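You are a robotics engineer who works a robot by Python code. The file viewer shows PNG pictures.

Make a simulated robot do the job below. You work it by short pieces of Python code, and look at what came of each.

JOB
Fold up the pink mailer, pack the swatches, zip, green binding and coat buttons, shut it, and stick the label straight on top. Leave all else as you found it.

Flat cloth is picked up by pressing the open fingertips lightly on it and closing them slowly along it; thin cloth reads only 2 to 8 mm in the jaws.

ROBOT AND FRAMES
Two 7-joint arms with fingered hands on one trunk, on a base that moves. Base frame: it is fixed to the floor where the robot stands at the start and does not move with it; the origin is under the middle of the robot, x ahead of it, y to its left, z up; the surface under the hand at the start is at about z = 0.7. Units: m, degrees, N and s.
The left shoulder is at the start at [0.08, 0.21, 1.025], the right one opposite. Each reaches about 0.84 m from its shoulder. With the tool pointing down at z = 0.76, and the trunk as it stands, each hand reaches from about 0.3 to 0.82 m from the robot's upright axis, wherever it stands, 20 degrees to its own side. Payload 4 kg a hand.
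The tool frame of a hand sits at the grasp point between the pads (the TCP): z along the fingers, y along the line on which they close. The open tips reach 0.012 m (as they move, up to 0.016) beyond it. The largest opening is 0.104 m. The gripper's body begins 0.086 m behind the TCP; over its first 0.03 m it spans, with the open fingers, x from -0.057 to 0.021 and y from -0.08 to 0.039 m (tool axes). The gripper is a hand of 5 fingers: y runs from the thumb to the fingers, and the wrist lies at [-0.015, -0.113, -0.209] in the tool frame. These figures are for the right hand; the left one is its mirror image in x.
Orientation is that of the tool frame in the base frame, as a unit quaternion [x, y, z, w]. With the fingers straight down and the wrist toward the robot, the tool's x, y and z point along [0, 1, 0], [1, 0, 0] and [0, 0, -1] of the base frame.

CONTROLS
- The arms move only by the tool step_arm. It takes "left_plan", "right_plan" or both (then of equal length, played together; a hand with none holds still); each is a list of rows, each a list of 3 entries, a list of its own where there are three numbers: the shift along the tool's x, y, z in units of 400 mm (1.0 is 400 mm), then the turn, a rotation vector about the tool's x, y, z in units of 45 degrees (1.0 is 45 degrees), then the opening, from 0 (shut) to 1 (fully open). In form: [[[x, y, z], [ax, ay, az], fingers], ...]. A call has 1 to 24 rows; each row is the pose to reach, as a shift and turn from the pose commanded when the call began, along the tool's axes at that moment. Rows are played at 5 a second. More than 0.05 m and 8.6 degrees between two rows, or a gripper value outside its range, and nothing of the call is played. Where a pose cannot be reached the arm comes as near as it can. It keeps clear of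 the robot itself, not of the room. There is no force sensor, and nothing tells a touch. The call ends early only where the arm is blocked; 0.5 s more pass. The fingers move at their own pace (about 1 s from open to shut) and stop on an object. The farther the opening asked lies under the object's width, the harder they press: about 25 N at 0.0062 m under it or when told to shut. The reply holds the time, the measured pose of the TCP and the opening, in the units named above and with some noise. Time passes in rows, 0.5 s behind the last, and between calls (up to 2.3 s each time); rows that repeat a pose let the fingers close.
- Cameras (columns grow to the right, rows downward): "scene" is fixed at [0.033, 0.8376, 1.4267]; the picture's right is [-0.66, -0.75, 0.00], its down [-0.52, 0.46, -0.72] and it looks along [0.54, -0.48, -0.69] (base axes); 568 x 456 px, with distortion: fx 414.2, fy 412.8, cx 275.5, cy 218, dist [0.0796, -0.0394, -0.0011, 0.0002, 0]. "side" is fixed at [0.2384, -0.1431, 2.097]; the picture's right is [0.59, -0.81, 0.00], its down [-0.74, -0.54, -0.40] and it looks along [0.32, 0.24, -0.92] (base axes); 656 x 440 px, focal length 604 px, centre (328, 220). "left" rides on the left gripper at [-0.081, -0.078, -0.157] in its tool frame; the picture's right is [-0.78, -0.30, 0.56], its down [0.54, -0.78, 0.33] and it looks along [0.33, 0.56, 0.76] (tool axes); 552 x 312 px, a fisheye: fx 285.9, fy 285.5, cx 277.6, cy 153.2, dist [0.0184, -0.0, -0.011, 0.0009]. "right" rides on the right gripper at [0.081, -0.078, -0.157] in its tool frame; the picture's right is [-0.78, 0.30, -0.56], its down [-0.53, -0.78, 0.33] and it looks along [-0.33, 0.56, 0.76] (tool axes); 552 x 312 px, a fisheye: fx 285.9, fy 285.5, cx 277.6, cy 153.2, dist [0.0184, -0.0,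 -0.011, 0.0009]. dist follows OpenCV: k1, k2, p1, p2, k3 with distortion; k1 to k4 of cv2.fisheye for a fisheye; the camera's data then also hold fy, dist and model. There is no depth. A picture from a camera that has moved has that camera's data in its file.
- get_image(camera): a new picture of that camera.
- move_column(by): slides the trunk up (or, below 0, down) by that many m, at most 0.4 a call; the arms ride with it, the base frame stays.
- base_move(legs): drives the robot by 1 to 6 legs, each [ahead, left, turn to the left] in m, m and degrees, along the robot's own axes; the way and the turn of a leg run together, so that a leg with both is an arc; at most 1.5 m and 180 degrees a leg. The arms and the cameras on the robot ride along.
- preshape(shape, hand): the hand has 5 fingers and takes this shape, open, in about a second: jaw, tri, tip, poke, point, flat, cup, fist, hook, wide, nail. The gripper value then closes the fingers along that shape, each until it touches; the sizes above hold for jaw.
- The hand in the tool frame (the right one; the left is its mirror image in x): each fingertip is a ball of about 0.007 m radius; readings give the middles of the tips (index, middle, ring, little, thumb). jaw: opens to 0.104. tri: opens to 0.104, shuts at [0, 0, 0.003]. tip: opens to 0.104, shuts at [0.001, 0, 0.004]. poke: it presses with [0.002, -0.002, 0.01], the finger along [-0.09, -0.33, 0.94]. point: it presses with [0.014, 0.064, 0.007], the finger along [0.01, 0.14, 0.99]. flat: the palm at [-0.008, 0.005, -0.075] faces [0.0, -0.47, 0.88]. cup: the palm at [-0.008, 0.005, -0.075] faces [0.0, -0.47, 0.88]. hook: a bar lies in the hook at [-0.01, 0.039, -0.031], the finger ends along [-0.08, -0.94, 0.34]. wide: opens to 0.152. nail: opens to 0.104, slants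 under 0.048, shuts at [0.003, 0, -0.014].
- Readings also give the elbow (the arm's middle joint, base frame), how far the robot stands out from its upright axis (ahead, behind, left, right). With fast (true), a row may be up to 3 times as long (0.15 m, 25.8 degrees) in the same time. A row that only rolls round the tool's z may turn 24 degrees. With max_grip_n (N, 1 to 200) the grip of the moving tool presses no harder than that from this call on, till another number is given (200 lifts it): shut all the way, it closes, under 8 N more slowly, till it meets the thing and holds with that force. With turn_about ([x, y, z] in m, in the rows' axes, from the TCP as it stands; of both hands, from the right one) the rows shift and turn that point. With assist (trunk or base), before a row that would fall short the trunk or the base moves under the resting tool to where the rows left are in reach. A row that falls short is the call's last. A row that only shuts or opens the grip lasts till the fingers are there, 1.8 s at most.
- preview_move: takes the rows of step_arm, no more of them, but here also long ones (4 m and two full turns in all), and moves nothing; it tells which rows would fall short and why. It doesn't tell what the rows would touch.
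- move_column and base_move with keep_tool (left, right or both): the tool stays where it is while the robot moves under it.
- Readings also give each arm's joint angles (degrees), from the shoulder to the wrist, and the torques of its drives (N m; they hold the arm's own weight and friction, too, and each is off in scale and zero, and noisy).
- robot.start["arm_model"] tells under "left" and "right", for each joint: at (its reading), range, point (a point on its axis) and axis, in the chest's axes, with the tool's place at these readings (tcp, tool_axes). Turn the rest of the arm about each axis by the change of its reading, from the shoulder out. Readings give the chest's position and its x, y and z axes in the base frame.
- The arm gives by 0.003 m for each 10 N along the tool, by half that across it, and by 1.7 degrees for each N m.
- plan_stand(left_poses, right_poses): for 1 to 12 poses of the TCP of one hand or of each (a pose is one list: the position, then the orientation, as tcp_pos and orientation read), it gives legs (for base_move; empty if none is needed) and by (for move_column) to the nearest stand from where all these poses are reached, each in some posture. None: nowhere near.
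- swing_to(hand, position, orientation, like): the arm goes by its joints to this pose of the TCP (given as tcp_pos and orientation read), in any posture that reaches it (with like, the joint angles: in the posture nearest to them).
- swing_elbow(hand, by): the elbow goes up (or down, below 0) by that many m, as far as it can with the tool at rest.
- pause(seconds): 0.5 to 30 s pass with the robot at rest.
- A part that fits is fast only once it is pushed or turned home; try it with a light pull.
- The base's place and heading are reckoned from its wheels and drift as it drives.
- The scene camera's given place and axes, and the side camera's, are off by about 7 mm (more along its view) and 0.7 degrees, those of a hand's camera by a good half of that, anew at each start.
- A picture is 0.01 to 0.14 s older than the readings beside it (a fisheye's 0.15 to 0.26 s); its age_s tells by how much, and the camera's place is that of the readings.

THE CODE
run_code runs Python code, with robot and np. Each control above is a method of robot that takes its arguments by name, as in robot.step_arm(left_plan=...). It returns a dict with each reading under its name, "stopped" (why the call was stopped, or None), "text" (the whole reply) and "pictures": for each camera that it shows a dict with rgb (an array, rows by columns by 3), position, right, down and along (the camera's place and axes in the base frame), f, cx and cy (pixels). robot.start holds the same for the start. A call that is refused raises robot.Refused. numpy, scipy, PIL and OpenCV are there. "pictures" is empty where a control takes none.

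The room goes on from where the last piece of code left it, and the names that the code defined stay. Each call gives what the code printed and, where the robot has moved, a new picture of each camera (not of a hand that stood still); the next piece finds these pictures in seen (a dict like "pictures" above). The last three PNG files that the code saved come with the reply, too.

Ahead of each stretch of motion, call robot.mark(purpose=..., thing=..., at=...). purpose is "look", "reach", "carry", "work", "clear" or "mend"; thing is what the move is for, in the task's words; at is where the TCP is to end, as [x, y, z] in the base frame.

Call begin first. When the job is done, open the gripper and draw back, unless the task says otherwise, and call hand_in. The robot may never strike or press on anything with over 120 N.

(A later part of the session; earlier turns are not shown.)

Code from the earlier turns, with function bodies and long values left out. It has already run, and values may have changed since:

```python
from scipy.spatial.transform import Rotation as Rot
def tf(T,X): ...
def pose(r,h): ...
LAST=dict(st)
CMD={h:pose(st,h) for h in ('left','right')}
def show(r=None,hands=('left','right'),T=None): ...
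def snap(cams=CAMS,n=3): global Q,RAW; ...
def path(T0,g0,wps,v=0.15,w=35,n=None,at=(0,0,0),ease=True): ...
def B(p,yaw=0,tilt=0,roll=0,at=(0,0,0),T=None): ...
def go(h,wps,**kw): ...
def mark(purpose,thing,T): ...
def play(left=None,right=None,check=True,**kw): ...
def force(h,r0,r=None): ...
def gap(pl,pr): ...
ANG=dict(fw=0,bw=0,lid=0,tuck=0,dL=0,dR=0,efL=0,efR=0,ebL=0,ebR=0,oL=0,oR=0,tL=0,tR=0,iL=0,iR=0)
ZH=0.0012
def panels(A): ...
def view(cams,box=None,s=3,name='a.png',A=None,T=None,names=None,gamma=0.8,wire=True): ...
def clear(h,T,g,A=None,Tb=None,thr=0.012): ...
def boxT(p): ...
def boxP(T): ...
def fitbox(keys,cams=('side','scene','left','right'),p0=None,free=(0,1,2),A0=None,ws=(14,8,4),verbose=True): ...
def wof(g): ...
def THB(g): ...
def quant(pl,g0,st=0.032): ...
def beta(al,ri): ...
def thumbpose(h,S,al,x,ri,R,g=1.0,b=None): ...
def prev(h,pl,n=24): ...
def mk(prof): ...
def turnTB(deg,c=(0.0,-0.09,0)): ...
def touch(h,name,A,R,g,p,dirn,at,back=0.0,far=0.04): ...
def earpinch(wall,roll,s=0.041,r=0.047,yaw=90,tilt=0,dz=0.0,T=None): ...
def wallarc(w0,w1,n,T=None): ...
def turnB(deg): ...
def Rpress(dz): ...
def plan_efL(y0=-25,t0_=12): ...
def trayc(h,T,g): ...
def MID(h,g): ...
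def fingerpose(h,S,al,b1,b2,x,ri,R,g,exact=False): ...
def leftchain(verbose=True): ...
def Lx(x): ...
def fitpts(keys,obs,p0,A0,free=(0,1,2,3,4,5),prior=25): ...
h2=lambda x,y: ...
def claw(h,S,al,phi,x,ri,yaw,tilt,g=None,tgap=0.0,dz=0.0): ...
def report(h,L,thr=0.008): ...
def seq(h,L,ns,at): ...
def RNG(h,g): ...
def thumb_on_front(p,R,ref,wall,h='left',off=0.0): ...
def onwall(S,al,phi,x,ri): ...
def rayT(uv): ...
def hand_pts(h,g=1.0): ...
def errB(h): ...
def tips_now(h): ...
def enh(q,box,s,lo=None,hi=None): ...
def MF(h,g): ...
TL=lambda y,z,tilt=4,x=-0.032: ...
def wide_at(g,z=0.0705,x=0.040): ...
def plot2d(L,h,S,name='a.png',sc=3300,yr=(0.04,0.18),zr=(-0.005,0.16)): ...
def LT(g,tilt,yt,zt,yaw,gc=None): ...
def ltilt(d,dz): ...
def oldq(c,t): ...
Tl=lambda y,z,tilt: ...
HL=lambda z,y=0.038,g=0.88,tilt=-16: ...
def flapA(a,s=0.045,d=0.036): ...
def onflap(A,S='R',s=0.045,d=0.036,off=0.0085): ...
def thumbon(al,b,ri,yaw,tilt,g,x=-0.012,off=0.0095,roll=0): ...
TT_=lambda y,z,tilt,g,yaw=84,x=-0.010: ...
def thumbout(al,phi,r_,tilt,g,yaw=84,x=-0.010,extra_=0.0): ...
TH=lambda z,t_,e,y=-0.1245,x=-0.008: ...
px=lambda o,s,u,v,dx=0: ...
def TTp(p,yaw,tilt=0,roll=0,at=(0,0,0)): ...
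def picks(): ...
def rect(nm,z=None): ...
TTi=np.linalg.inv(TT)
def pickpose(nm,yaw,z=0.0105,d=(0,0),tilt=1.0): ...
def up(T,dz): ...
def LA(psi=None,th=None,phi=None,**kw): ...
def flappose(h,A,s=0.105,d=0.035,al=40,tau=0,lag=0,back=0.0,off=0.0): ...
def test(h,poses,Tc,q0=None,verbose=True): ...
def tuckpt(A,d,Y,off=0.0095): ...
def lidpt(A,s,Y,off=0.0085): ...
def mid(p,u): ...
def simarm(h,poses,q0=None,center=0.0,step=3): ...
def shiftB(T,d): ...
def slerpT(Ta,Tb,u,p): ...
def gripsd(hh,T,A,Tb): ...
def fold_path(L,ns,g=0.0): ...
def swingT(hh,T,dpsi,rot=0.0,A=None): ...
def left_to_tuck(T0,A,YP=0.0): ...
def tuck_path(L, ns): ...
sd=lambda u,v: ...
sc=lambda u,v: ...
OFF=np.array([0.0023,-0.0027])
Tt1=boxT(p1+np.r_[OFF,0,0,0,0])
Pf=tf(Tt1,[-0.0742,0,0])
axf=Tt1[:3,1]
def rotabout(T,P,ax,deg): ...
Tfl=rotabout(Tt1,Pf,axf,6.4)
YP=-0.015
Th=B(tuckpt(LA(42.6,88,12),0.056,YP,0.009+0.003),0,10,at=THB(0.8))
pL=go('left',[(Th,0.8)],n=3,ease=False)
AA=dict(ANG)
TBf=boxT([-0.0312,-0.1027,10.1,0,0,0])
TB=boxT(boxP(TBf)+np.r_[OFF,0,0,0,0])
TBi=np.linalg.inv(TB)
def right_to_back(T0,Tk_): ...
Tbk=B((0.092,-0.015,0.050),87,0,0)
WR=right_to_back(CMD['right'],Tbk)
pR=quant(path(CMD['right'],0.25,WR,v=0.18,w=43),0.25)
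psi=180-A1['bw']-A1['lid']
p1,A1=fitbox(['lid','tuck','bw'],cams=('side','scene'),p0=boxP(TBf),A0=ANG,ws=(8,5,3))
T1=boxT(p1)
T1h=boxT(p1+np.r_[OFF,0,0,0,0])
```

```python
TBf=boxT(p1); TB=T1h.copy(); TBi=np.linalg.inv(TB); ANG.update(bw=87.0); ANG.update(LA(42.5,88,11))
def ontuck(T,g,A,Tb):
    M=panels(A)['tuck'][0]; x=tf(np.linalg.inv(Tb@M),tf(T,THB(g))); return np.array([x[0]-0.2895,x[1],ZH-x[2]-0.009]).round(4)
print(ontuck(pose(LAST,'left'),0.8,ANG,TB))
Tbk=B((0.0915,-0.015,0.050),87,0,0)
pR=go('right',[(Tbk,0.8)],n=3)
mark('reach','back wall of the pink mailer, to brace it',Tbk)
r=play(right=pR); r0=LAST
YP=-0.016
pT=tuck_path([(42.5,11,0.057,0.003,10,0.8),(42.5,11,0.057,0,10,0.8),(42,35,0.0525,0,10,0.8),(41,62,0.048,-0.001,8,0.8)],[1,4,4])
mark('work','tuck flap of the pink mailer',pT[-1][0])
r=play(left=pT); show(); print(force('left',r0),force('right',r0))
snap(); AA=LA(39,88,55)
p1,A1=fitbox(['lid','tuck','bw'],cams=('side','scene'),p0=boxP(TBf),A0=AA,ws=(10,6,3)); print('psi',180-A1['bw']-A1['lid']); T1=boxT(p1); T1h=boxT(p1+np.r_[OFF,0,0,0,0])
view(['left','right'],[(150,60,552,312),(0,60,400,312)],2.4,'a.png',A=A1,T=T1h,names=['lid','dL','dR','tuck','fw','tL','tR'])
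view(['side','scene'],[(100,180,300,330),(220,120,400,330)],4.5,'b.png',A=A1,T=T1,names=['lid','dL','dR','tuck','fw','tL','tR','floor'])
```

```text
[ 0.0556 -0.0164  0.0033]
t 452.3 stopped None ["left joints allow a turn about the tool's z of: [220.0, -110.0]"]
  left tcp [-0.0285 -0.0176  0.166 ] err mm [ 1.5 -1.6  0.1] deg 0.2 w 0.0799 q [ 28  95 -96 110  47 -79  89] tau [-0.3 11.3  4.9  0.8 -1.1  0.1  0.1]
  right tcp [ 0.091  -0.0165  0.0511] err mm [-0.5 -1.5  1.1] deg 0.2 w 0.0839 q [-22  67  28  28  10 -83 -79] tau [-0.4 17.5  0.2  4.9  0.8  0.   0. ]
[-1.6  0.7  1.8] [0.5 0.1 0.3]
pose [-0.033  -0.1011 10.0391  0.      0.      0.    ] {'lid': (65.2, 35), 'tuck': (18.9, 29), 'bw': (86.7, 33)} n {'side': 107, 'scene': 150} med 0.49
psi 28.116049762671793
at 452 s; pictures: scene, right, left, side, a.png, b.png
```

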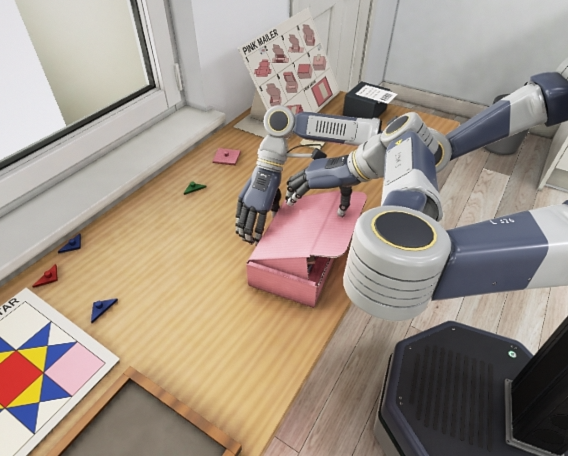

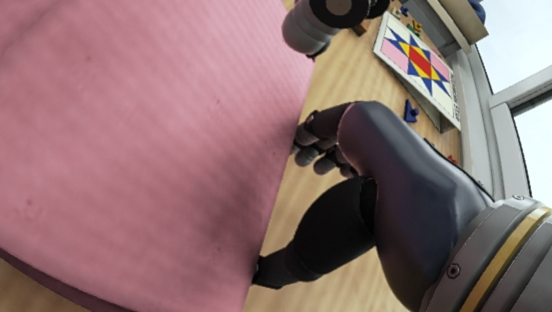

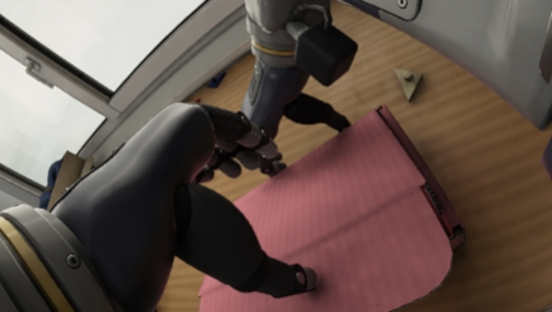

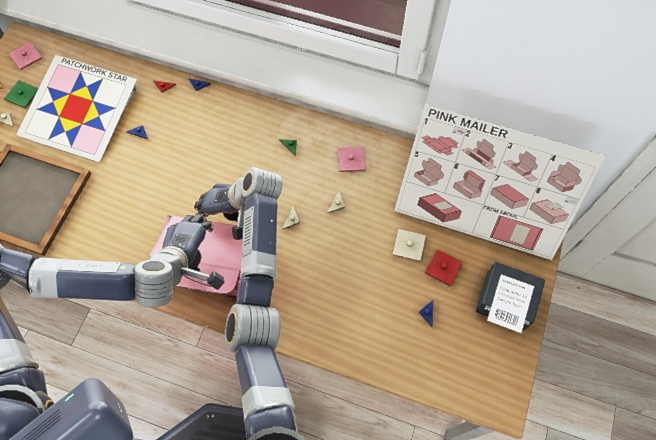

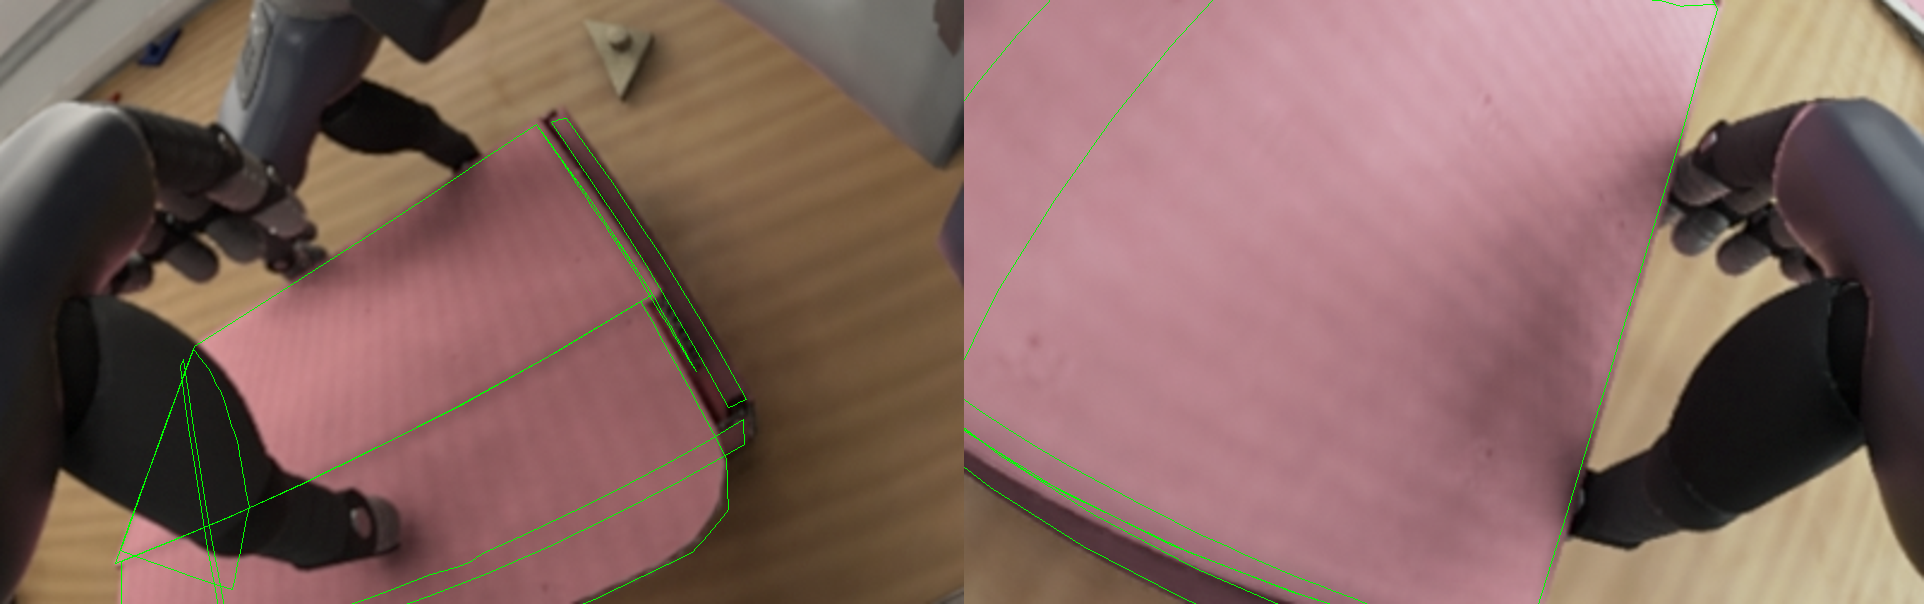

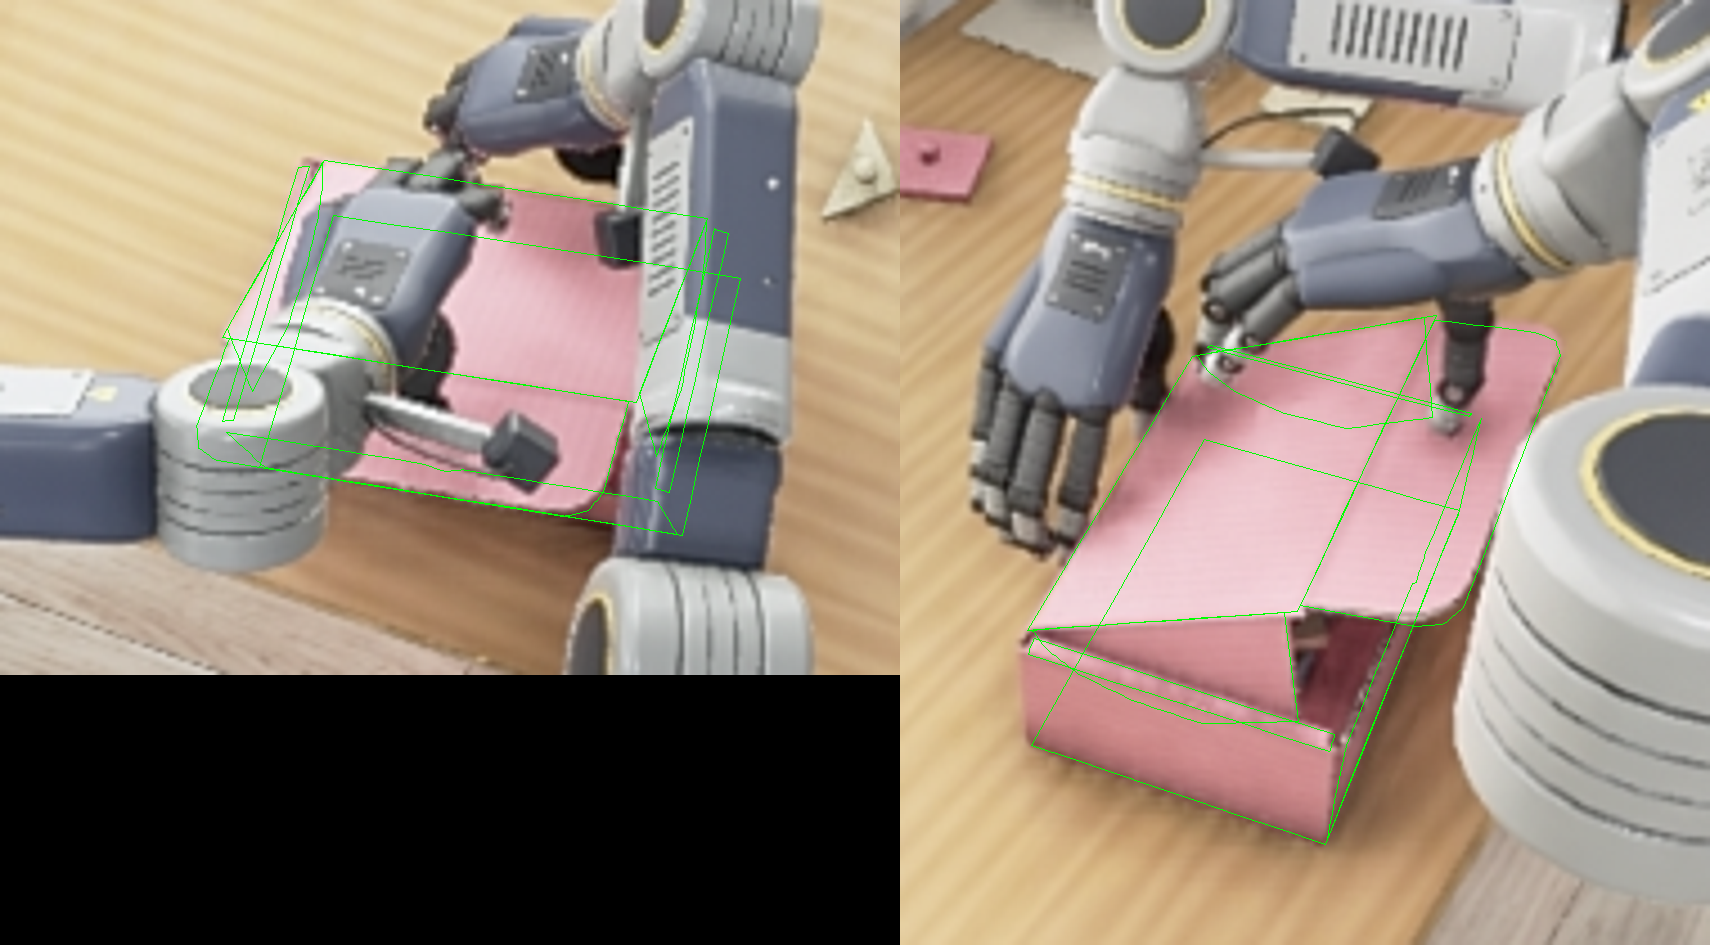

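```python
TBf=boxT(p1); TB=T1h.copy(); TBi=np.linalg.inv(TB); ANG.update(bw=87.0); ANG.update(LA(28.1,88,19))
print(ontuck(pose(LAST,'left'),0.8,ANG,TB), tf(TBi@CMD['left'],THB(0.8)).round(4))
for ps in (28,33,38,42): print(ps,tuckpt(LA(ps,88,12),0.0654,0,0).round(4))
gq=0.9
W=[(B((-0.088,YP,0.178),0,6,at=THB(0.8)),0.8),(B((-0.112,YP,0.186),0,2,at=THB(gq)),gq),(B((-0.134,YP,0.176),0,0,at=THB(gq)),gq)]
pL=quant(go('left',W,v=0.08,w=20,at=THB(0.85)),0.8); print(len(pL),prev('left',pL),gap(pL,[(CMD['right'],0.8)]))
mark('reach','free edge of the tuck flap',pL[-1][0])
r=play(left=pL,max_grip_n=40); show()
snap(); AA=LA(33,88,12)
p1,A1=fitbox(['lid','tuck','bw'],cams=('side','scene'),p0=boxP(TBf),A0=AA,ws=(10,6,3)); print('psi',180-A1['bw']-A1['lid']); T1=boxT(p1); T1h=boxT(p1+np.r_[OFF,0,0,0,0])
view(['left'],[(150,60,552,312)],3.5,'a.png',A=A1,T=T1h,names=['lid','dL','dR','tuck','fw','tL','tR'])
view(['side','scene'],[(100,180,300,330),(220,120,400,330)],4.5,'b.png',A=A1,T=T1,names=['lid','dL','dR','tuck','fw','tL','tR','floor'])
```

```text
[ 0.0285 -0.0181  0.0039] [-0.0771 -0.0164  0.157 ]
28 [-0.1125  0.      0.1578]
33 [-0.1043  0.      0.174 ]
38 [-0.0947  0.      0.1895]
42 [-0.0861  0.      0.2013]
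6 every row is in reach (np.float64(0.037), 0, 7, 15)
t 454.1 stopped None ["left joints allow a turn about the tool's z of: [230.0, -110.0]"]
  left tcp [-0.0784 -0.0168  0.1777] err mm [ 0.8 -0.8 -0.3] deg 0.3 w 0.0943 q [ 28  96 -91 115  58 -85  88] tau [-0.6 10.6  4.8  0.9 -0.5  0.   0. ]
  right tcp [ 0.0927 -0.0174  0.0511] err mm [-0.5 -1.6  1.1] deg 0.2 w 0.0839 q [-22  67  28  27  10 -83 -79] tau [-0.4 17.2  0.2  5.1  0.8  0.1  0. ]
pose [-0.0332 -0.1002 10.3565  0.      0.      0.    ] {'lid': (51.2, 52), 'tuck': (44.0, 15), 'bw': (86.7, 40)} n {'side': 91, 'scene': 196} med 0.73
psi 42.05323440174737
at 454 s; pictures: scene, left, side, a.png, b.png
```

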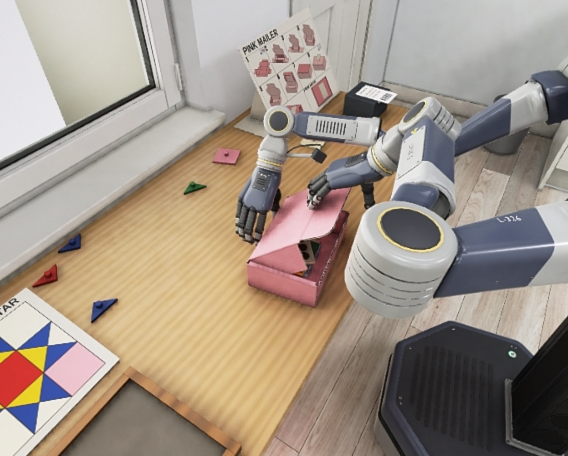

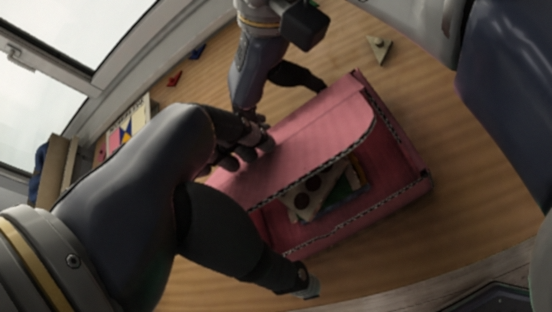

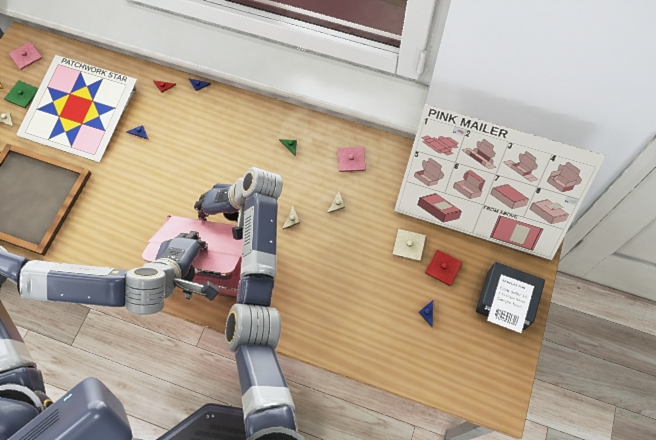

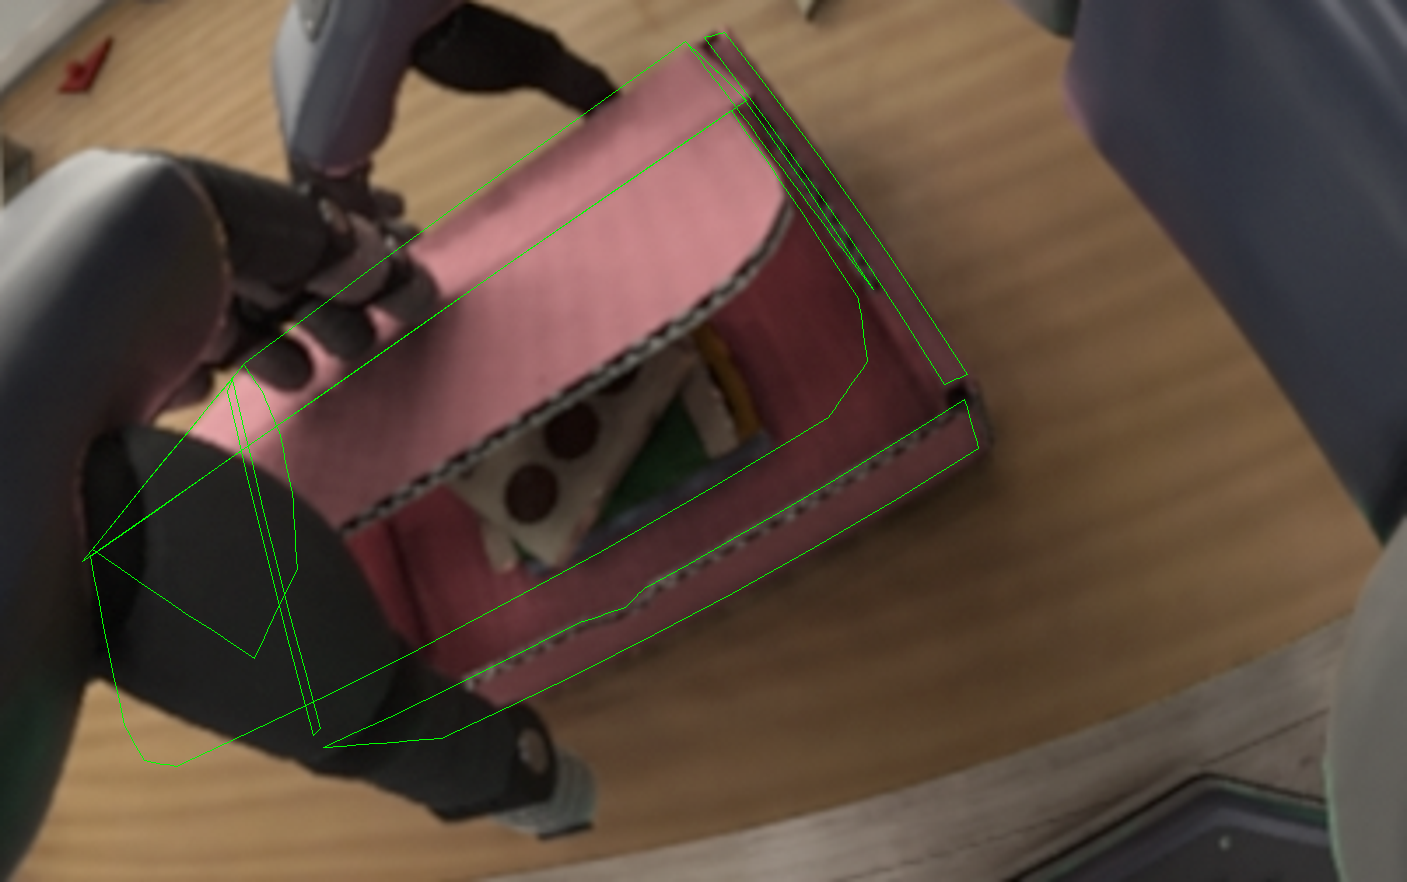

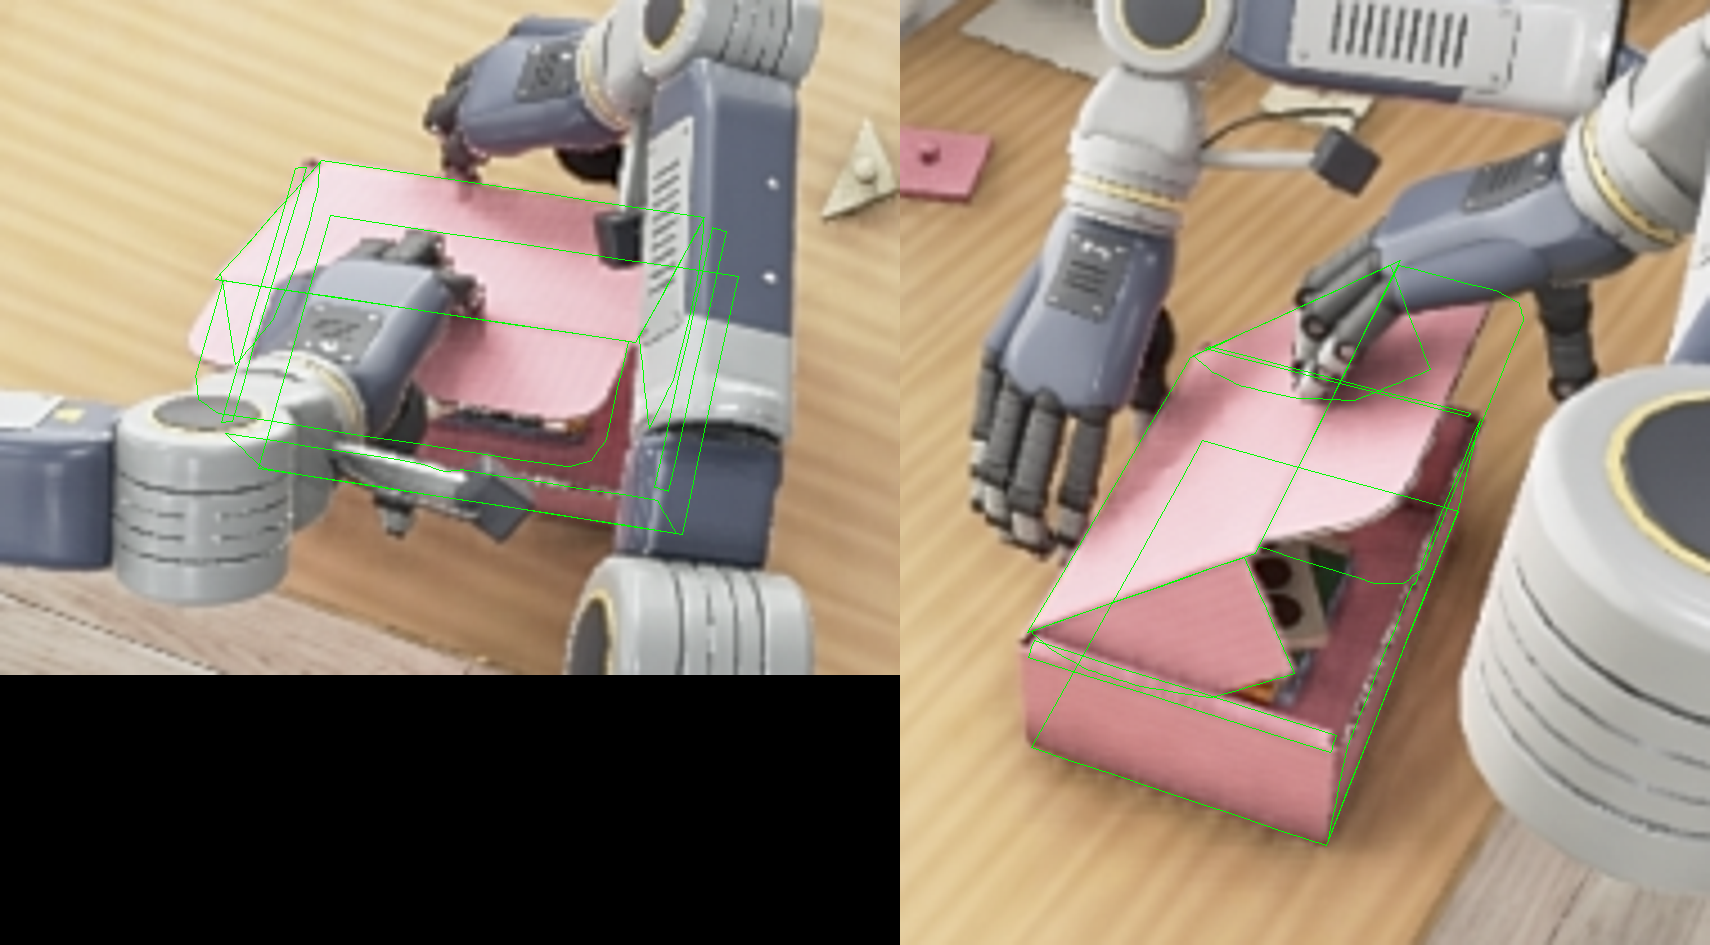

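```python
lf=lambda u,v:(150+u/3.5-0.5,60+v/3.5-0.5)
obs=[('left','tuck',3,4,lf(400,497)),('left','tuck',3,4,lf(600,378)),('left','tuck',3,4,lf(700,316)),('left','fw',4,5,lf(480,680)),('left','fw',1,2,lf(700,565)),('left','fw',1,2,lf(900,448)),('left','lid',0,None,lf(692,42)),('left','lid',1,None,lf(750,100))]
p2,A2=fitpts(['tuck','lid'],obs,boxP(T1h),LA(42,88,11),free=(0,1))
TBf=boxT(p1); TB=boxT(0.5*(p2+boxP(T1h))); TBi=np.linalg.inv(TB); ANG.update(LA(42,88,11))
from scipy.optimize import brentq
def lidgap(T,g,A,Tb=None):
    M=panels(A)['lid'][0]; x=tf(np.linalg.inv((TB if Tb is None else Tb)@M),tf(T,[0.011,wof(g),0.004])); return ZH-x[2]-0.0085,x[0]-0.145
def two(A,P,at,g,fg,lo=-40,hi=50):
    f=lambda t:lidgap(B(P,0,t,at=at),g,A)[0]-fg
    t=brentq(f,lo,hi); T=B(P,0,t,at=at); return T,t,lidgap(T,g,A)[1]
print(lidgap(pose(LAST,'left'),0.9,ANG))
def edgepose(ps,ph,fg,back=0.0,ze=-0.012):
    A=LA(ps,88,ph); return two(A,tuckpt(A,0.0654,YP,0.001),np.array([0,-0.0494+back,ze]),1.0,fg)
for ps,ph,fg,bk in ((37,11,0,0.016),(33,11,0,0.002),(34,30,0.001,0),(36,55,0.003,0),(37,80,0.003,0),(37,98,0.003,-0.001)):
    T,t,s_=edgepose(ps,ph,fg,bk); print(ps,ph,'tilt %.1f s %.3f'%(t,s_),tf(TBi@T,THB(1)).round(3),clear('left',T,1.0,LA(ps,88,ph),TB,0.02),gap([(T,1.0)],[(CMD['right'],0.8)]))
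```

```text
[-0.0325 -0.1041 10.3565  0.      0.      0.    ] {'tuck': 8.3, 'lid': 50.4} [ 1.2 -0.2 -0.8 -0.1 -0.  -0.1 -0.4  0.6  0.3 -0.2]
(np.float64(-0.0006725298623654619), np.float64(0.1437057989513106))
37 11 tilt -14.9 s 0.117 [-0.125 -0.016  0.182] {'lid': (0, '1'), 'tuck': (14, '4-5')} (np.float64(0.041), 0, 10, 15)
33 11 tilt -13.7 s 0.103 [-0.119 -0.016  0.165] {'lid': (0, '1'), 'tuck': (1, '4-5')} (np.float64(0.037), 0, 10, 15)
34 30 tilt -3.4 s 0.100 [-0.118 -0.016  0.145] {'lid': (1, '1'), 'tuck': (0, '4-5')} (np.float64(0.042), 0, 10, 15)
36 55 tilt 8.5 s 0.094 [-0.11  -0.016  0.121] {'lid': (3, '1'), 'tuck': (0, '4-5')} (np.float64(0.046), 0, 10, 15)
37 80 tilt 15.1 s 0.078 [-0.093 -0.016  0.099] {'fw': (20, '4'), 'lid': (3, '1'), 'tuck': (0, '4-5')} (np.float64(0.045), 0, 1, 10)
37 98 tilt 15.0 s 0.056 [-0.076 -0.016  0.086] {'fw': (3, '4'), 'lid': (3, '1'), 'tuck': (-1, '4-5')} (np.float64(0.029), 0, 1, 10)
at 454 s; pictures: none, as the robot has not moved
```

```python
def edge_path(L,ns):
    L=np.array(L,float); out=[]
    for a,b,n in zip(L[:-1],L[1:],ns):
        for k in range(1,n+1): out.append((edgepose(*(a+(b-a)*k/n))[0],1.0))
    return out
Ta=edgepose(38,10,0,0.018)[0]
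pE=[(T,1.0) for T,_ in go('left',[(Ta,1.0)],n=3,ease=False,at=[0,0.055,0.004])]+edge_path([(38,10,0,0.018),(35,10,0,0.001),(35,20,0,-0.002),(36,40,0.002,-0.003),(37,60,0.003,-0.003)],[2,2,3,3])
print(prev('left',pE),gap(pE,[(CMD['right'],0.8)]))
mark('work','tuck flap of the pink mailer',pE[-1][0]); r0=LAST
r=play(left=pE); show(); print(force('left',r0),force('right',r0))
snap(); AA=LA(37,88,55)
p1,A1=fitbox(['lid','tuck','bw'],cams=('side','scene'),p0=boxP(TBf),A0=AA,ws=(8,5,3)); print('psi',180-A1['bw']-A1['lid']); T1=boxT(p1); T1h=boxT(p1+np.r_[OFF,0,0,0,0])
view(['left'],[(150,60,552,312)],3.5,'a.png',A=AA,T=TB,names=['lid','dL','dR','tuck','fw','tL','tR'])
view(['side','scene'],[(100,180,300,330),(220,120,400,330)],4.5,'b.png',A=A1,T=T1,names=['lid','dL','dR','tuck','fw','tL','tR','floor'])
```

```text
every row is in reach (np.float64(0.036), 4, 10, 15)
t 457.2 stopped None ["left joints allow a turn about the tool's z of: [50.0, -70.0]"]
  left tcp [-0.0468 -0.0174  0.1302] err mm [-2.3 -1.4  0.4] deg 0.4 w 0.0927 q [  28   91 -101  114   40  -79   94] tau [ 1.1 11.2  4.3 -1.2 -2.  -0.3  0.1]
  right tcp [ 0.0942 -0.0185  0.0506] err mm [ 0.2 -1.7  0.6] deg 0.2 w 0.0822 q [-22  68  31  27   8 -83 -79] tau [-2.6 14.8  0.2  3.4  1.1 -1.8  0.2]
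[ 8.2  0.5 -2.1] [-8.1 -0.1  0.1]
pose [-0.0296 -0.1007  9.6196  0.      0.      0.    ] {'lid': (56.8, 45), 'tuck': (49.0, 19), 'bw': (86.5, 36)} n {'side': 89, 'scene': 169} med 0.82
psi 36.717475490303705
at 459 s; pictures: scene, left, side, a.png, b.png
```

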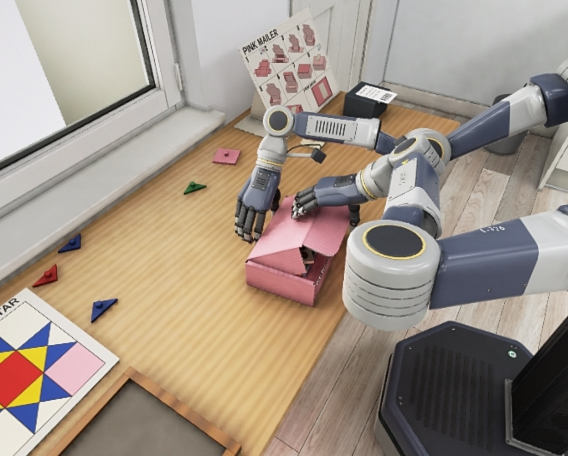

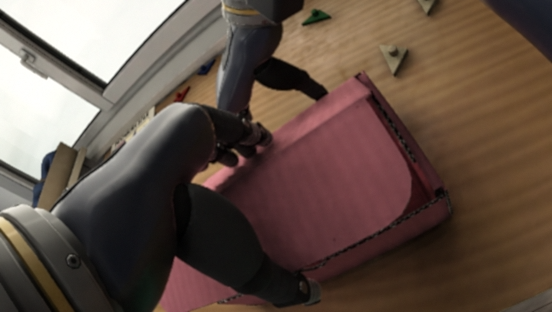

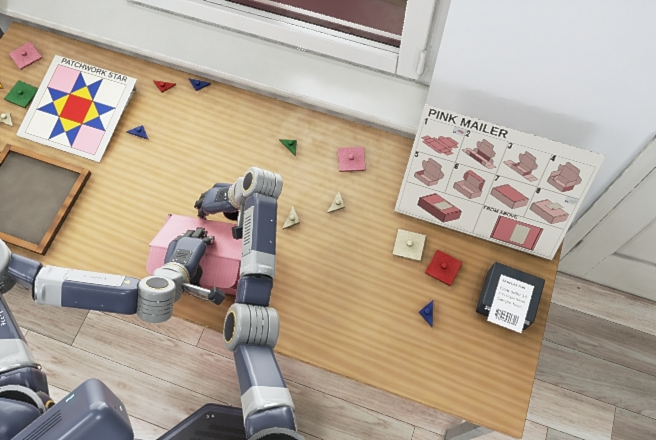

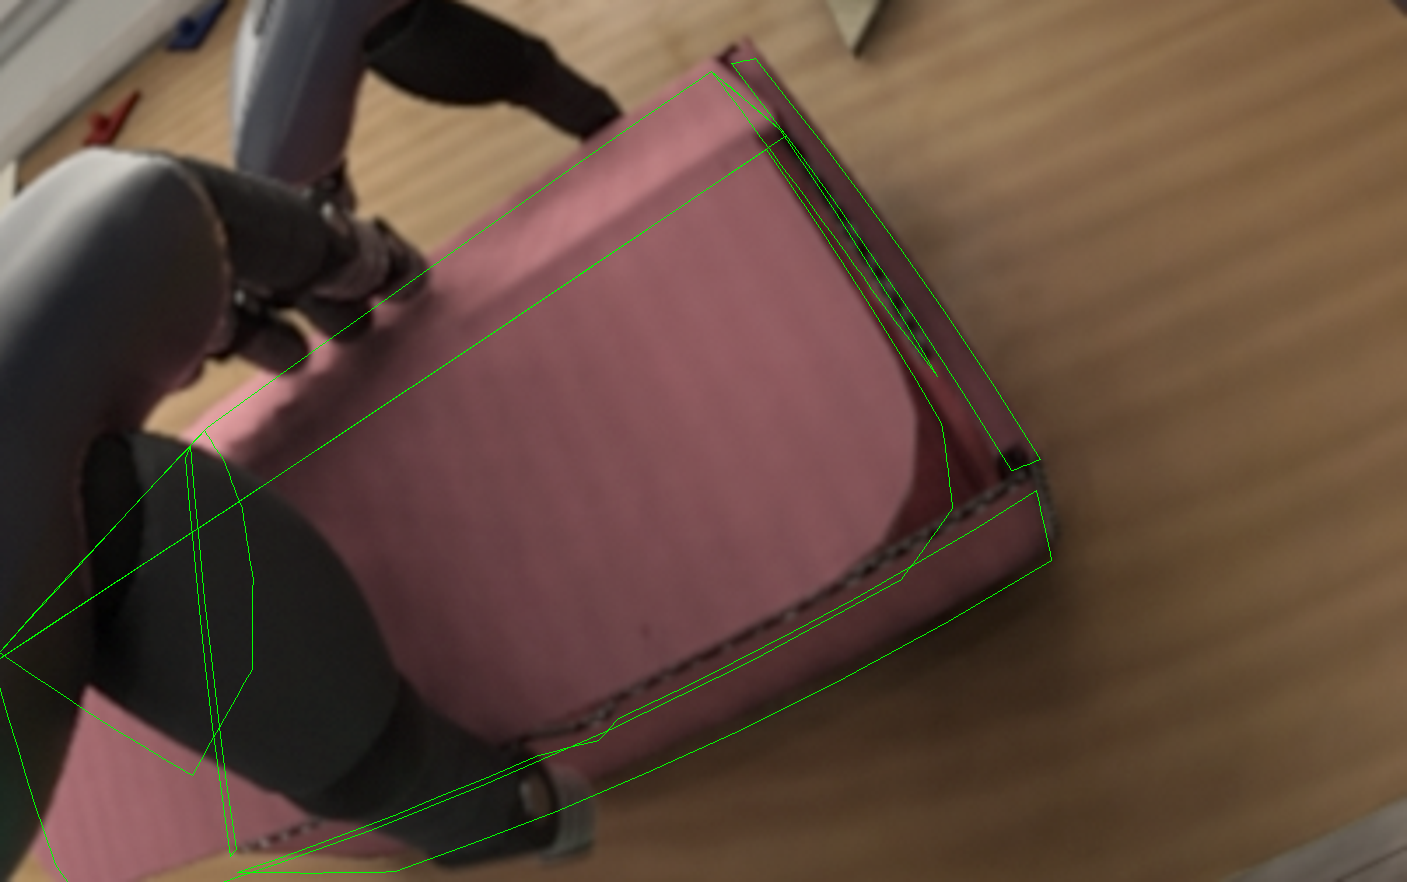

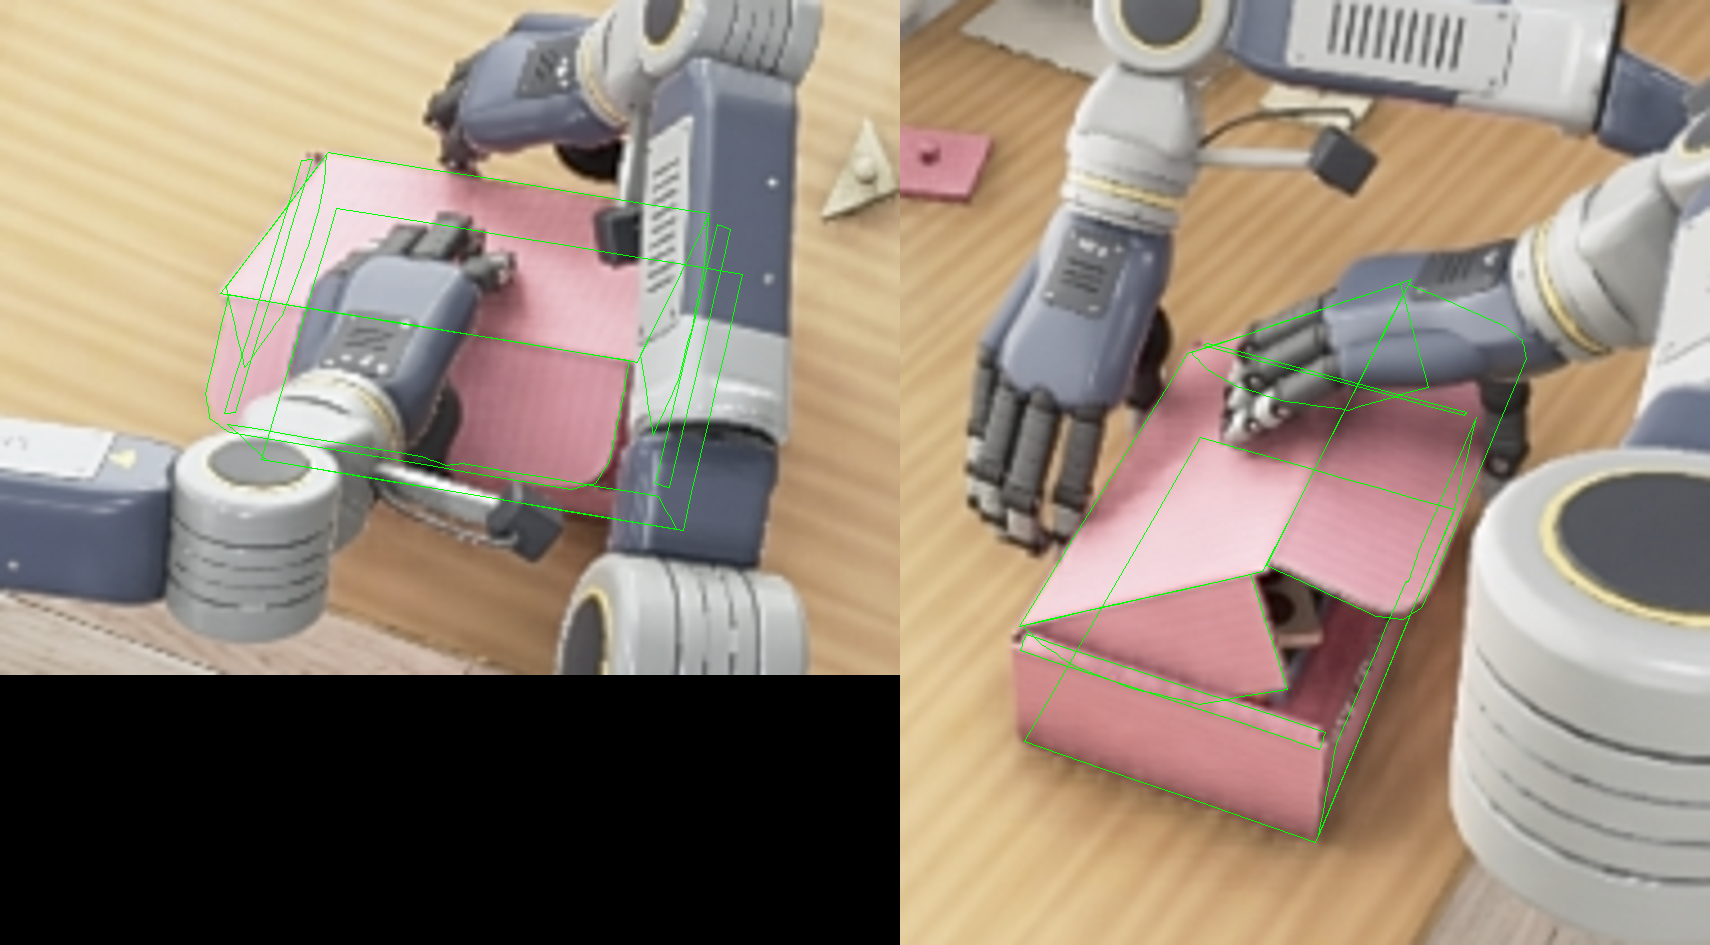

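```python
TBf=boxT(p1); TB=boxT(p1+np.r_[OFF,0,0,0,0]*0.6); TBi=np.linalg.inv(TB); YP=-0.0155
print(tf(TBi@CMD['left'],THB(1)).round(4))
pE=edge_path([(37,58,0.003,-0.001),(39,80,0.007,-0.002),(40,98,0.007,-0.002)],[3,3])
for T,_ in pE: print(tf(TBi@T,THB(1)).round(4),clear('left',T,1.0,LA(40,88,95),TB,0.02).get('fw'))
print(prev('left',pE),gap(pE,[(CMD['right'],0.8)]))
mark('work','tuck flap of the pink mailer',pE[-1][0])
r=play(left=pE); show(); print(force('left',r0),force('right',r0))
snap(); AA=LA(41,88,92)
p1,A1=fitbox(['lid','tuck','bw'],cams=('side','scene'),p0=boxP(TBf),A0=AA,ws=(8,5,3)); print('psi',180-A1['bw']-A1['lid']); T1=boxT(p1); T1h=boxT(p1+np.r_[OFF,0,0,0,0])
view(['left'],[(150,60,552,312)],3.5,'a.png',A=AA,T=TB,names=['lid','dL','dR','tuck','fw','tL','tR'])
view(['side','scene'],[(100,180,300,330),(220,120,400,330)],4.5,'b.png',A=A1,T=T1,names=['lid','dL','dR','tuck','fw','tL','tR','floor'])
```

```text
[-0.107  -0.018   0.1193]
[-0.1013 -0.0155  0.1152] None
[-0.0955 -0.0155  0.1098] None
[-0.0891 -0.0155  0.105 ] None
[-0.0841 -0.0155  0.1008] (18, '4')
[-0.0787 -0.0155  0.0972] (14, '4')
[-0.0732 -0.0155  0.0942] (12, '4')
every row is in reach (np.float64(0.022), 5, 1, 10)
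t 462.4 stopped None ["left joints allow a turn about the tool's z of: [40.0, -50.0]"]
  left tcp [-0.0168 -0.0169  0.1096] err mm [-1.3 -1.4 -1.4] deg 0.4 w 0.0919 q [  27   87 -107  109   28  -75   97] tau [ 0.7 12.3  5.2  0.4 -1.4 -0.2 -0. ]
  right tcp [ 0.0897 -0.0169  0.0513] err mm [-0.9 -0.8  1.3] deg 0.2 w 0.0814 q [-22  67  31  27   8 -83 -79] tau [-1.3 16.4  0.2  4.2  0.9 -0.8  0.1]
[2.1 1.  2.9] [-3.7 -0.2  0.3]
pose [-0.0312 -0.0989  9.3589  0.      0.      0.    ] {'lid': (48.8, 46), 'tuck': (103.8, 9), 'bw': (87.1, 38)} n {'side': 107, 'scene': 165} med 0.75
psi 44.092281363071386
at 464 s; pictures: scene, left, side, a.png, b.png
```

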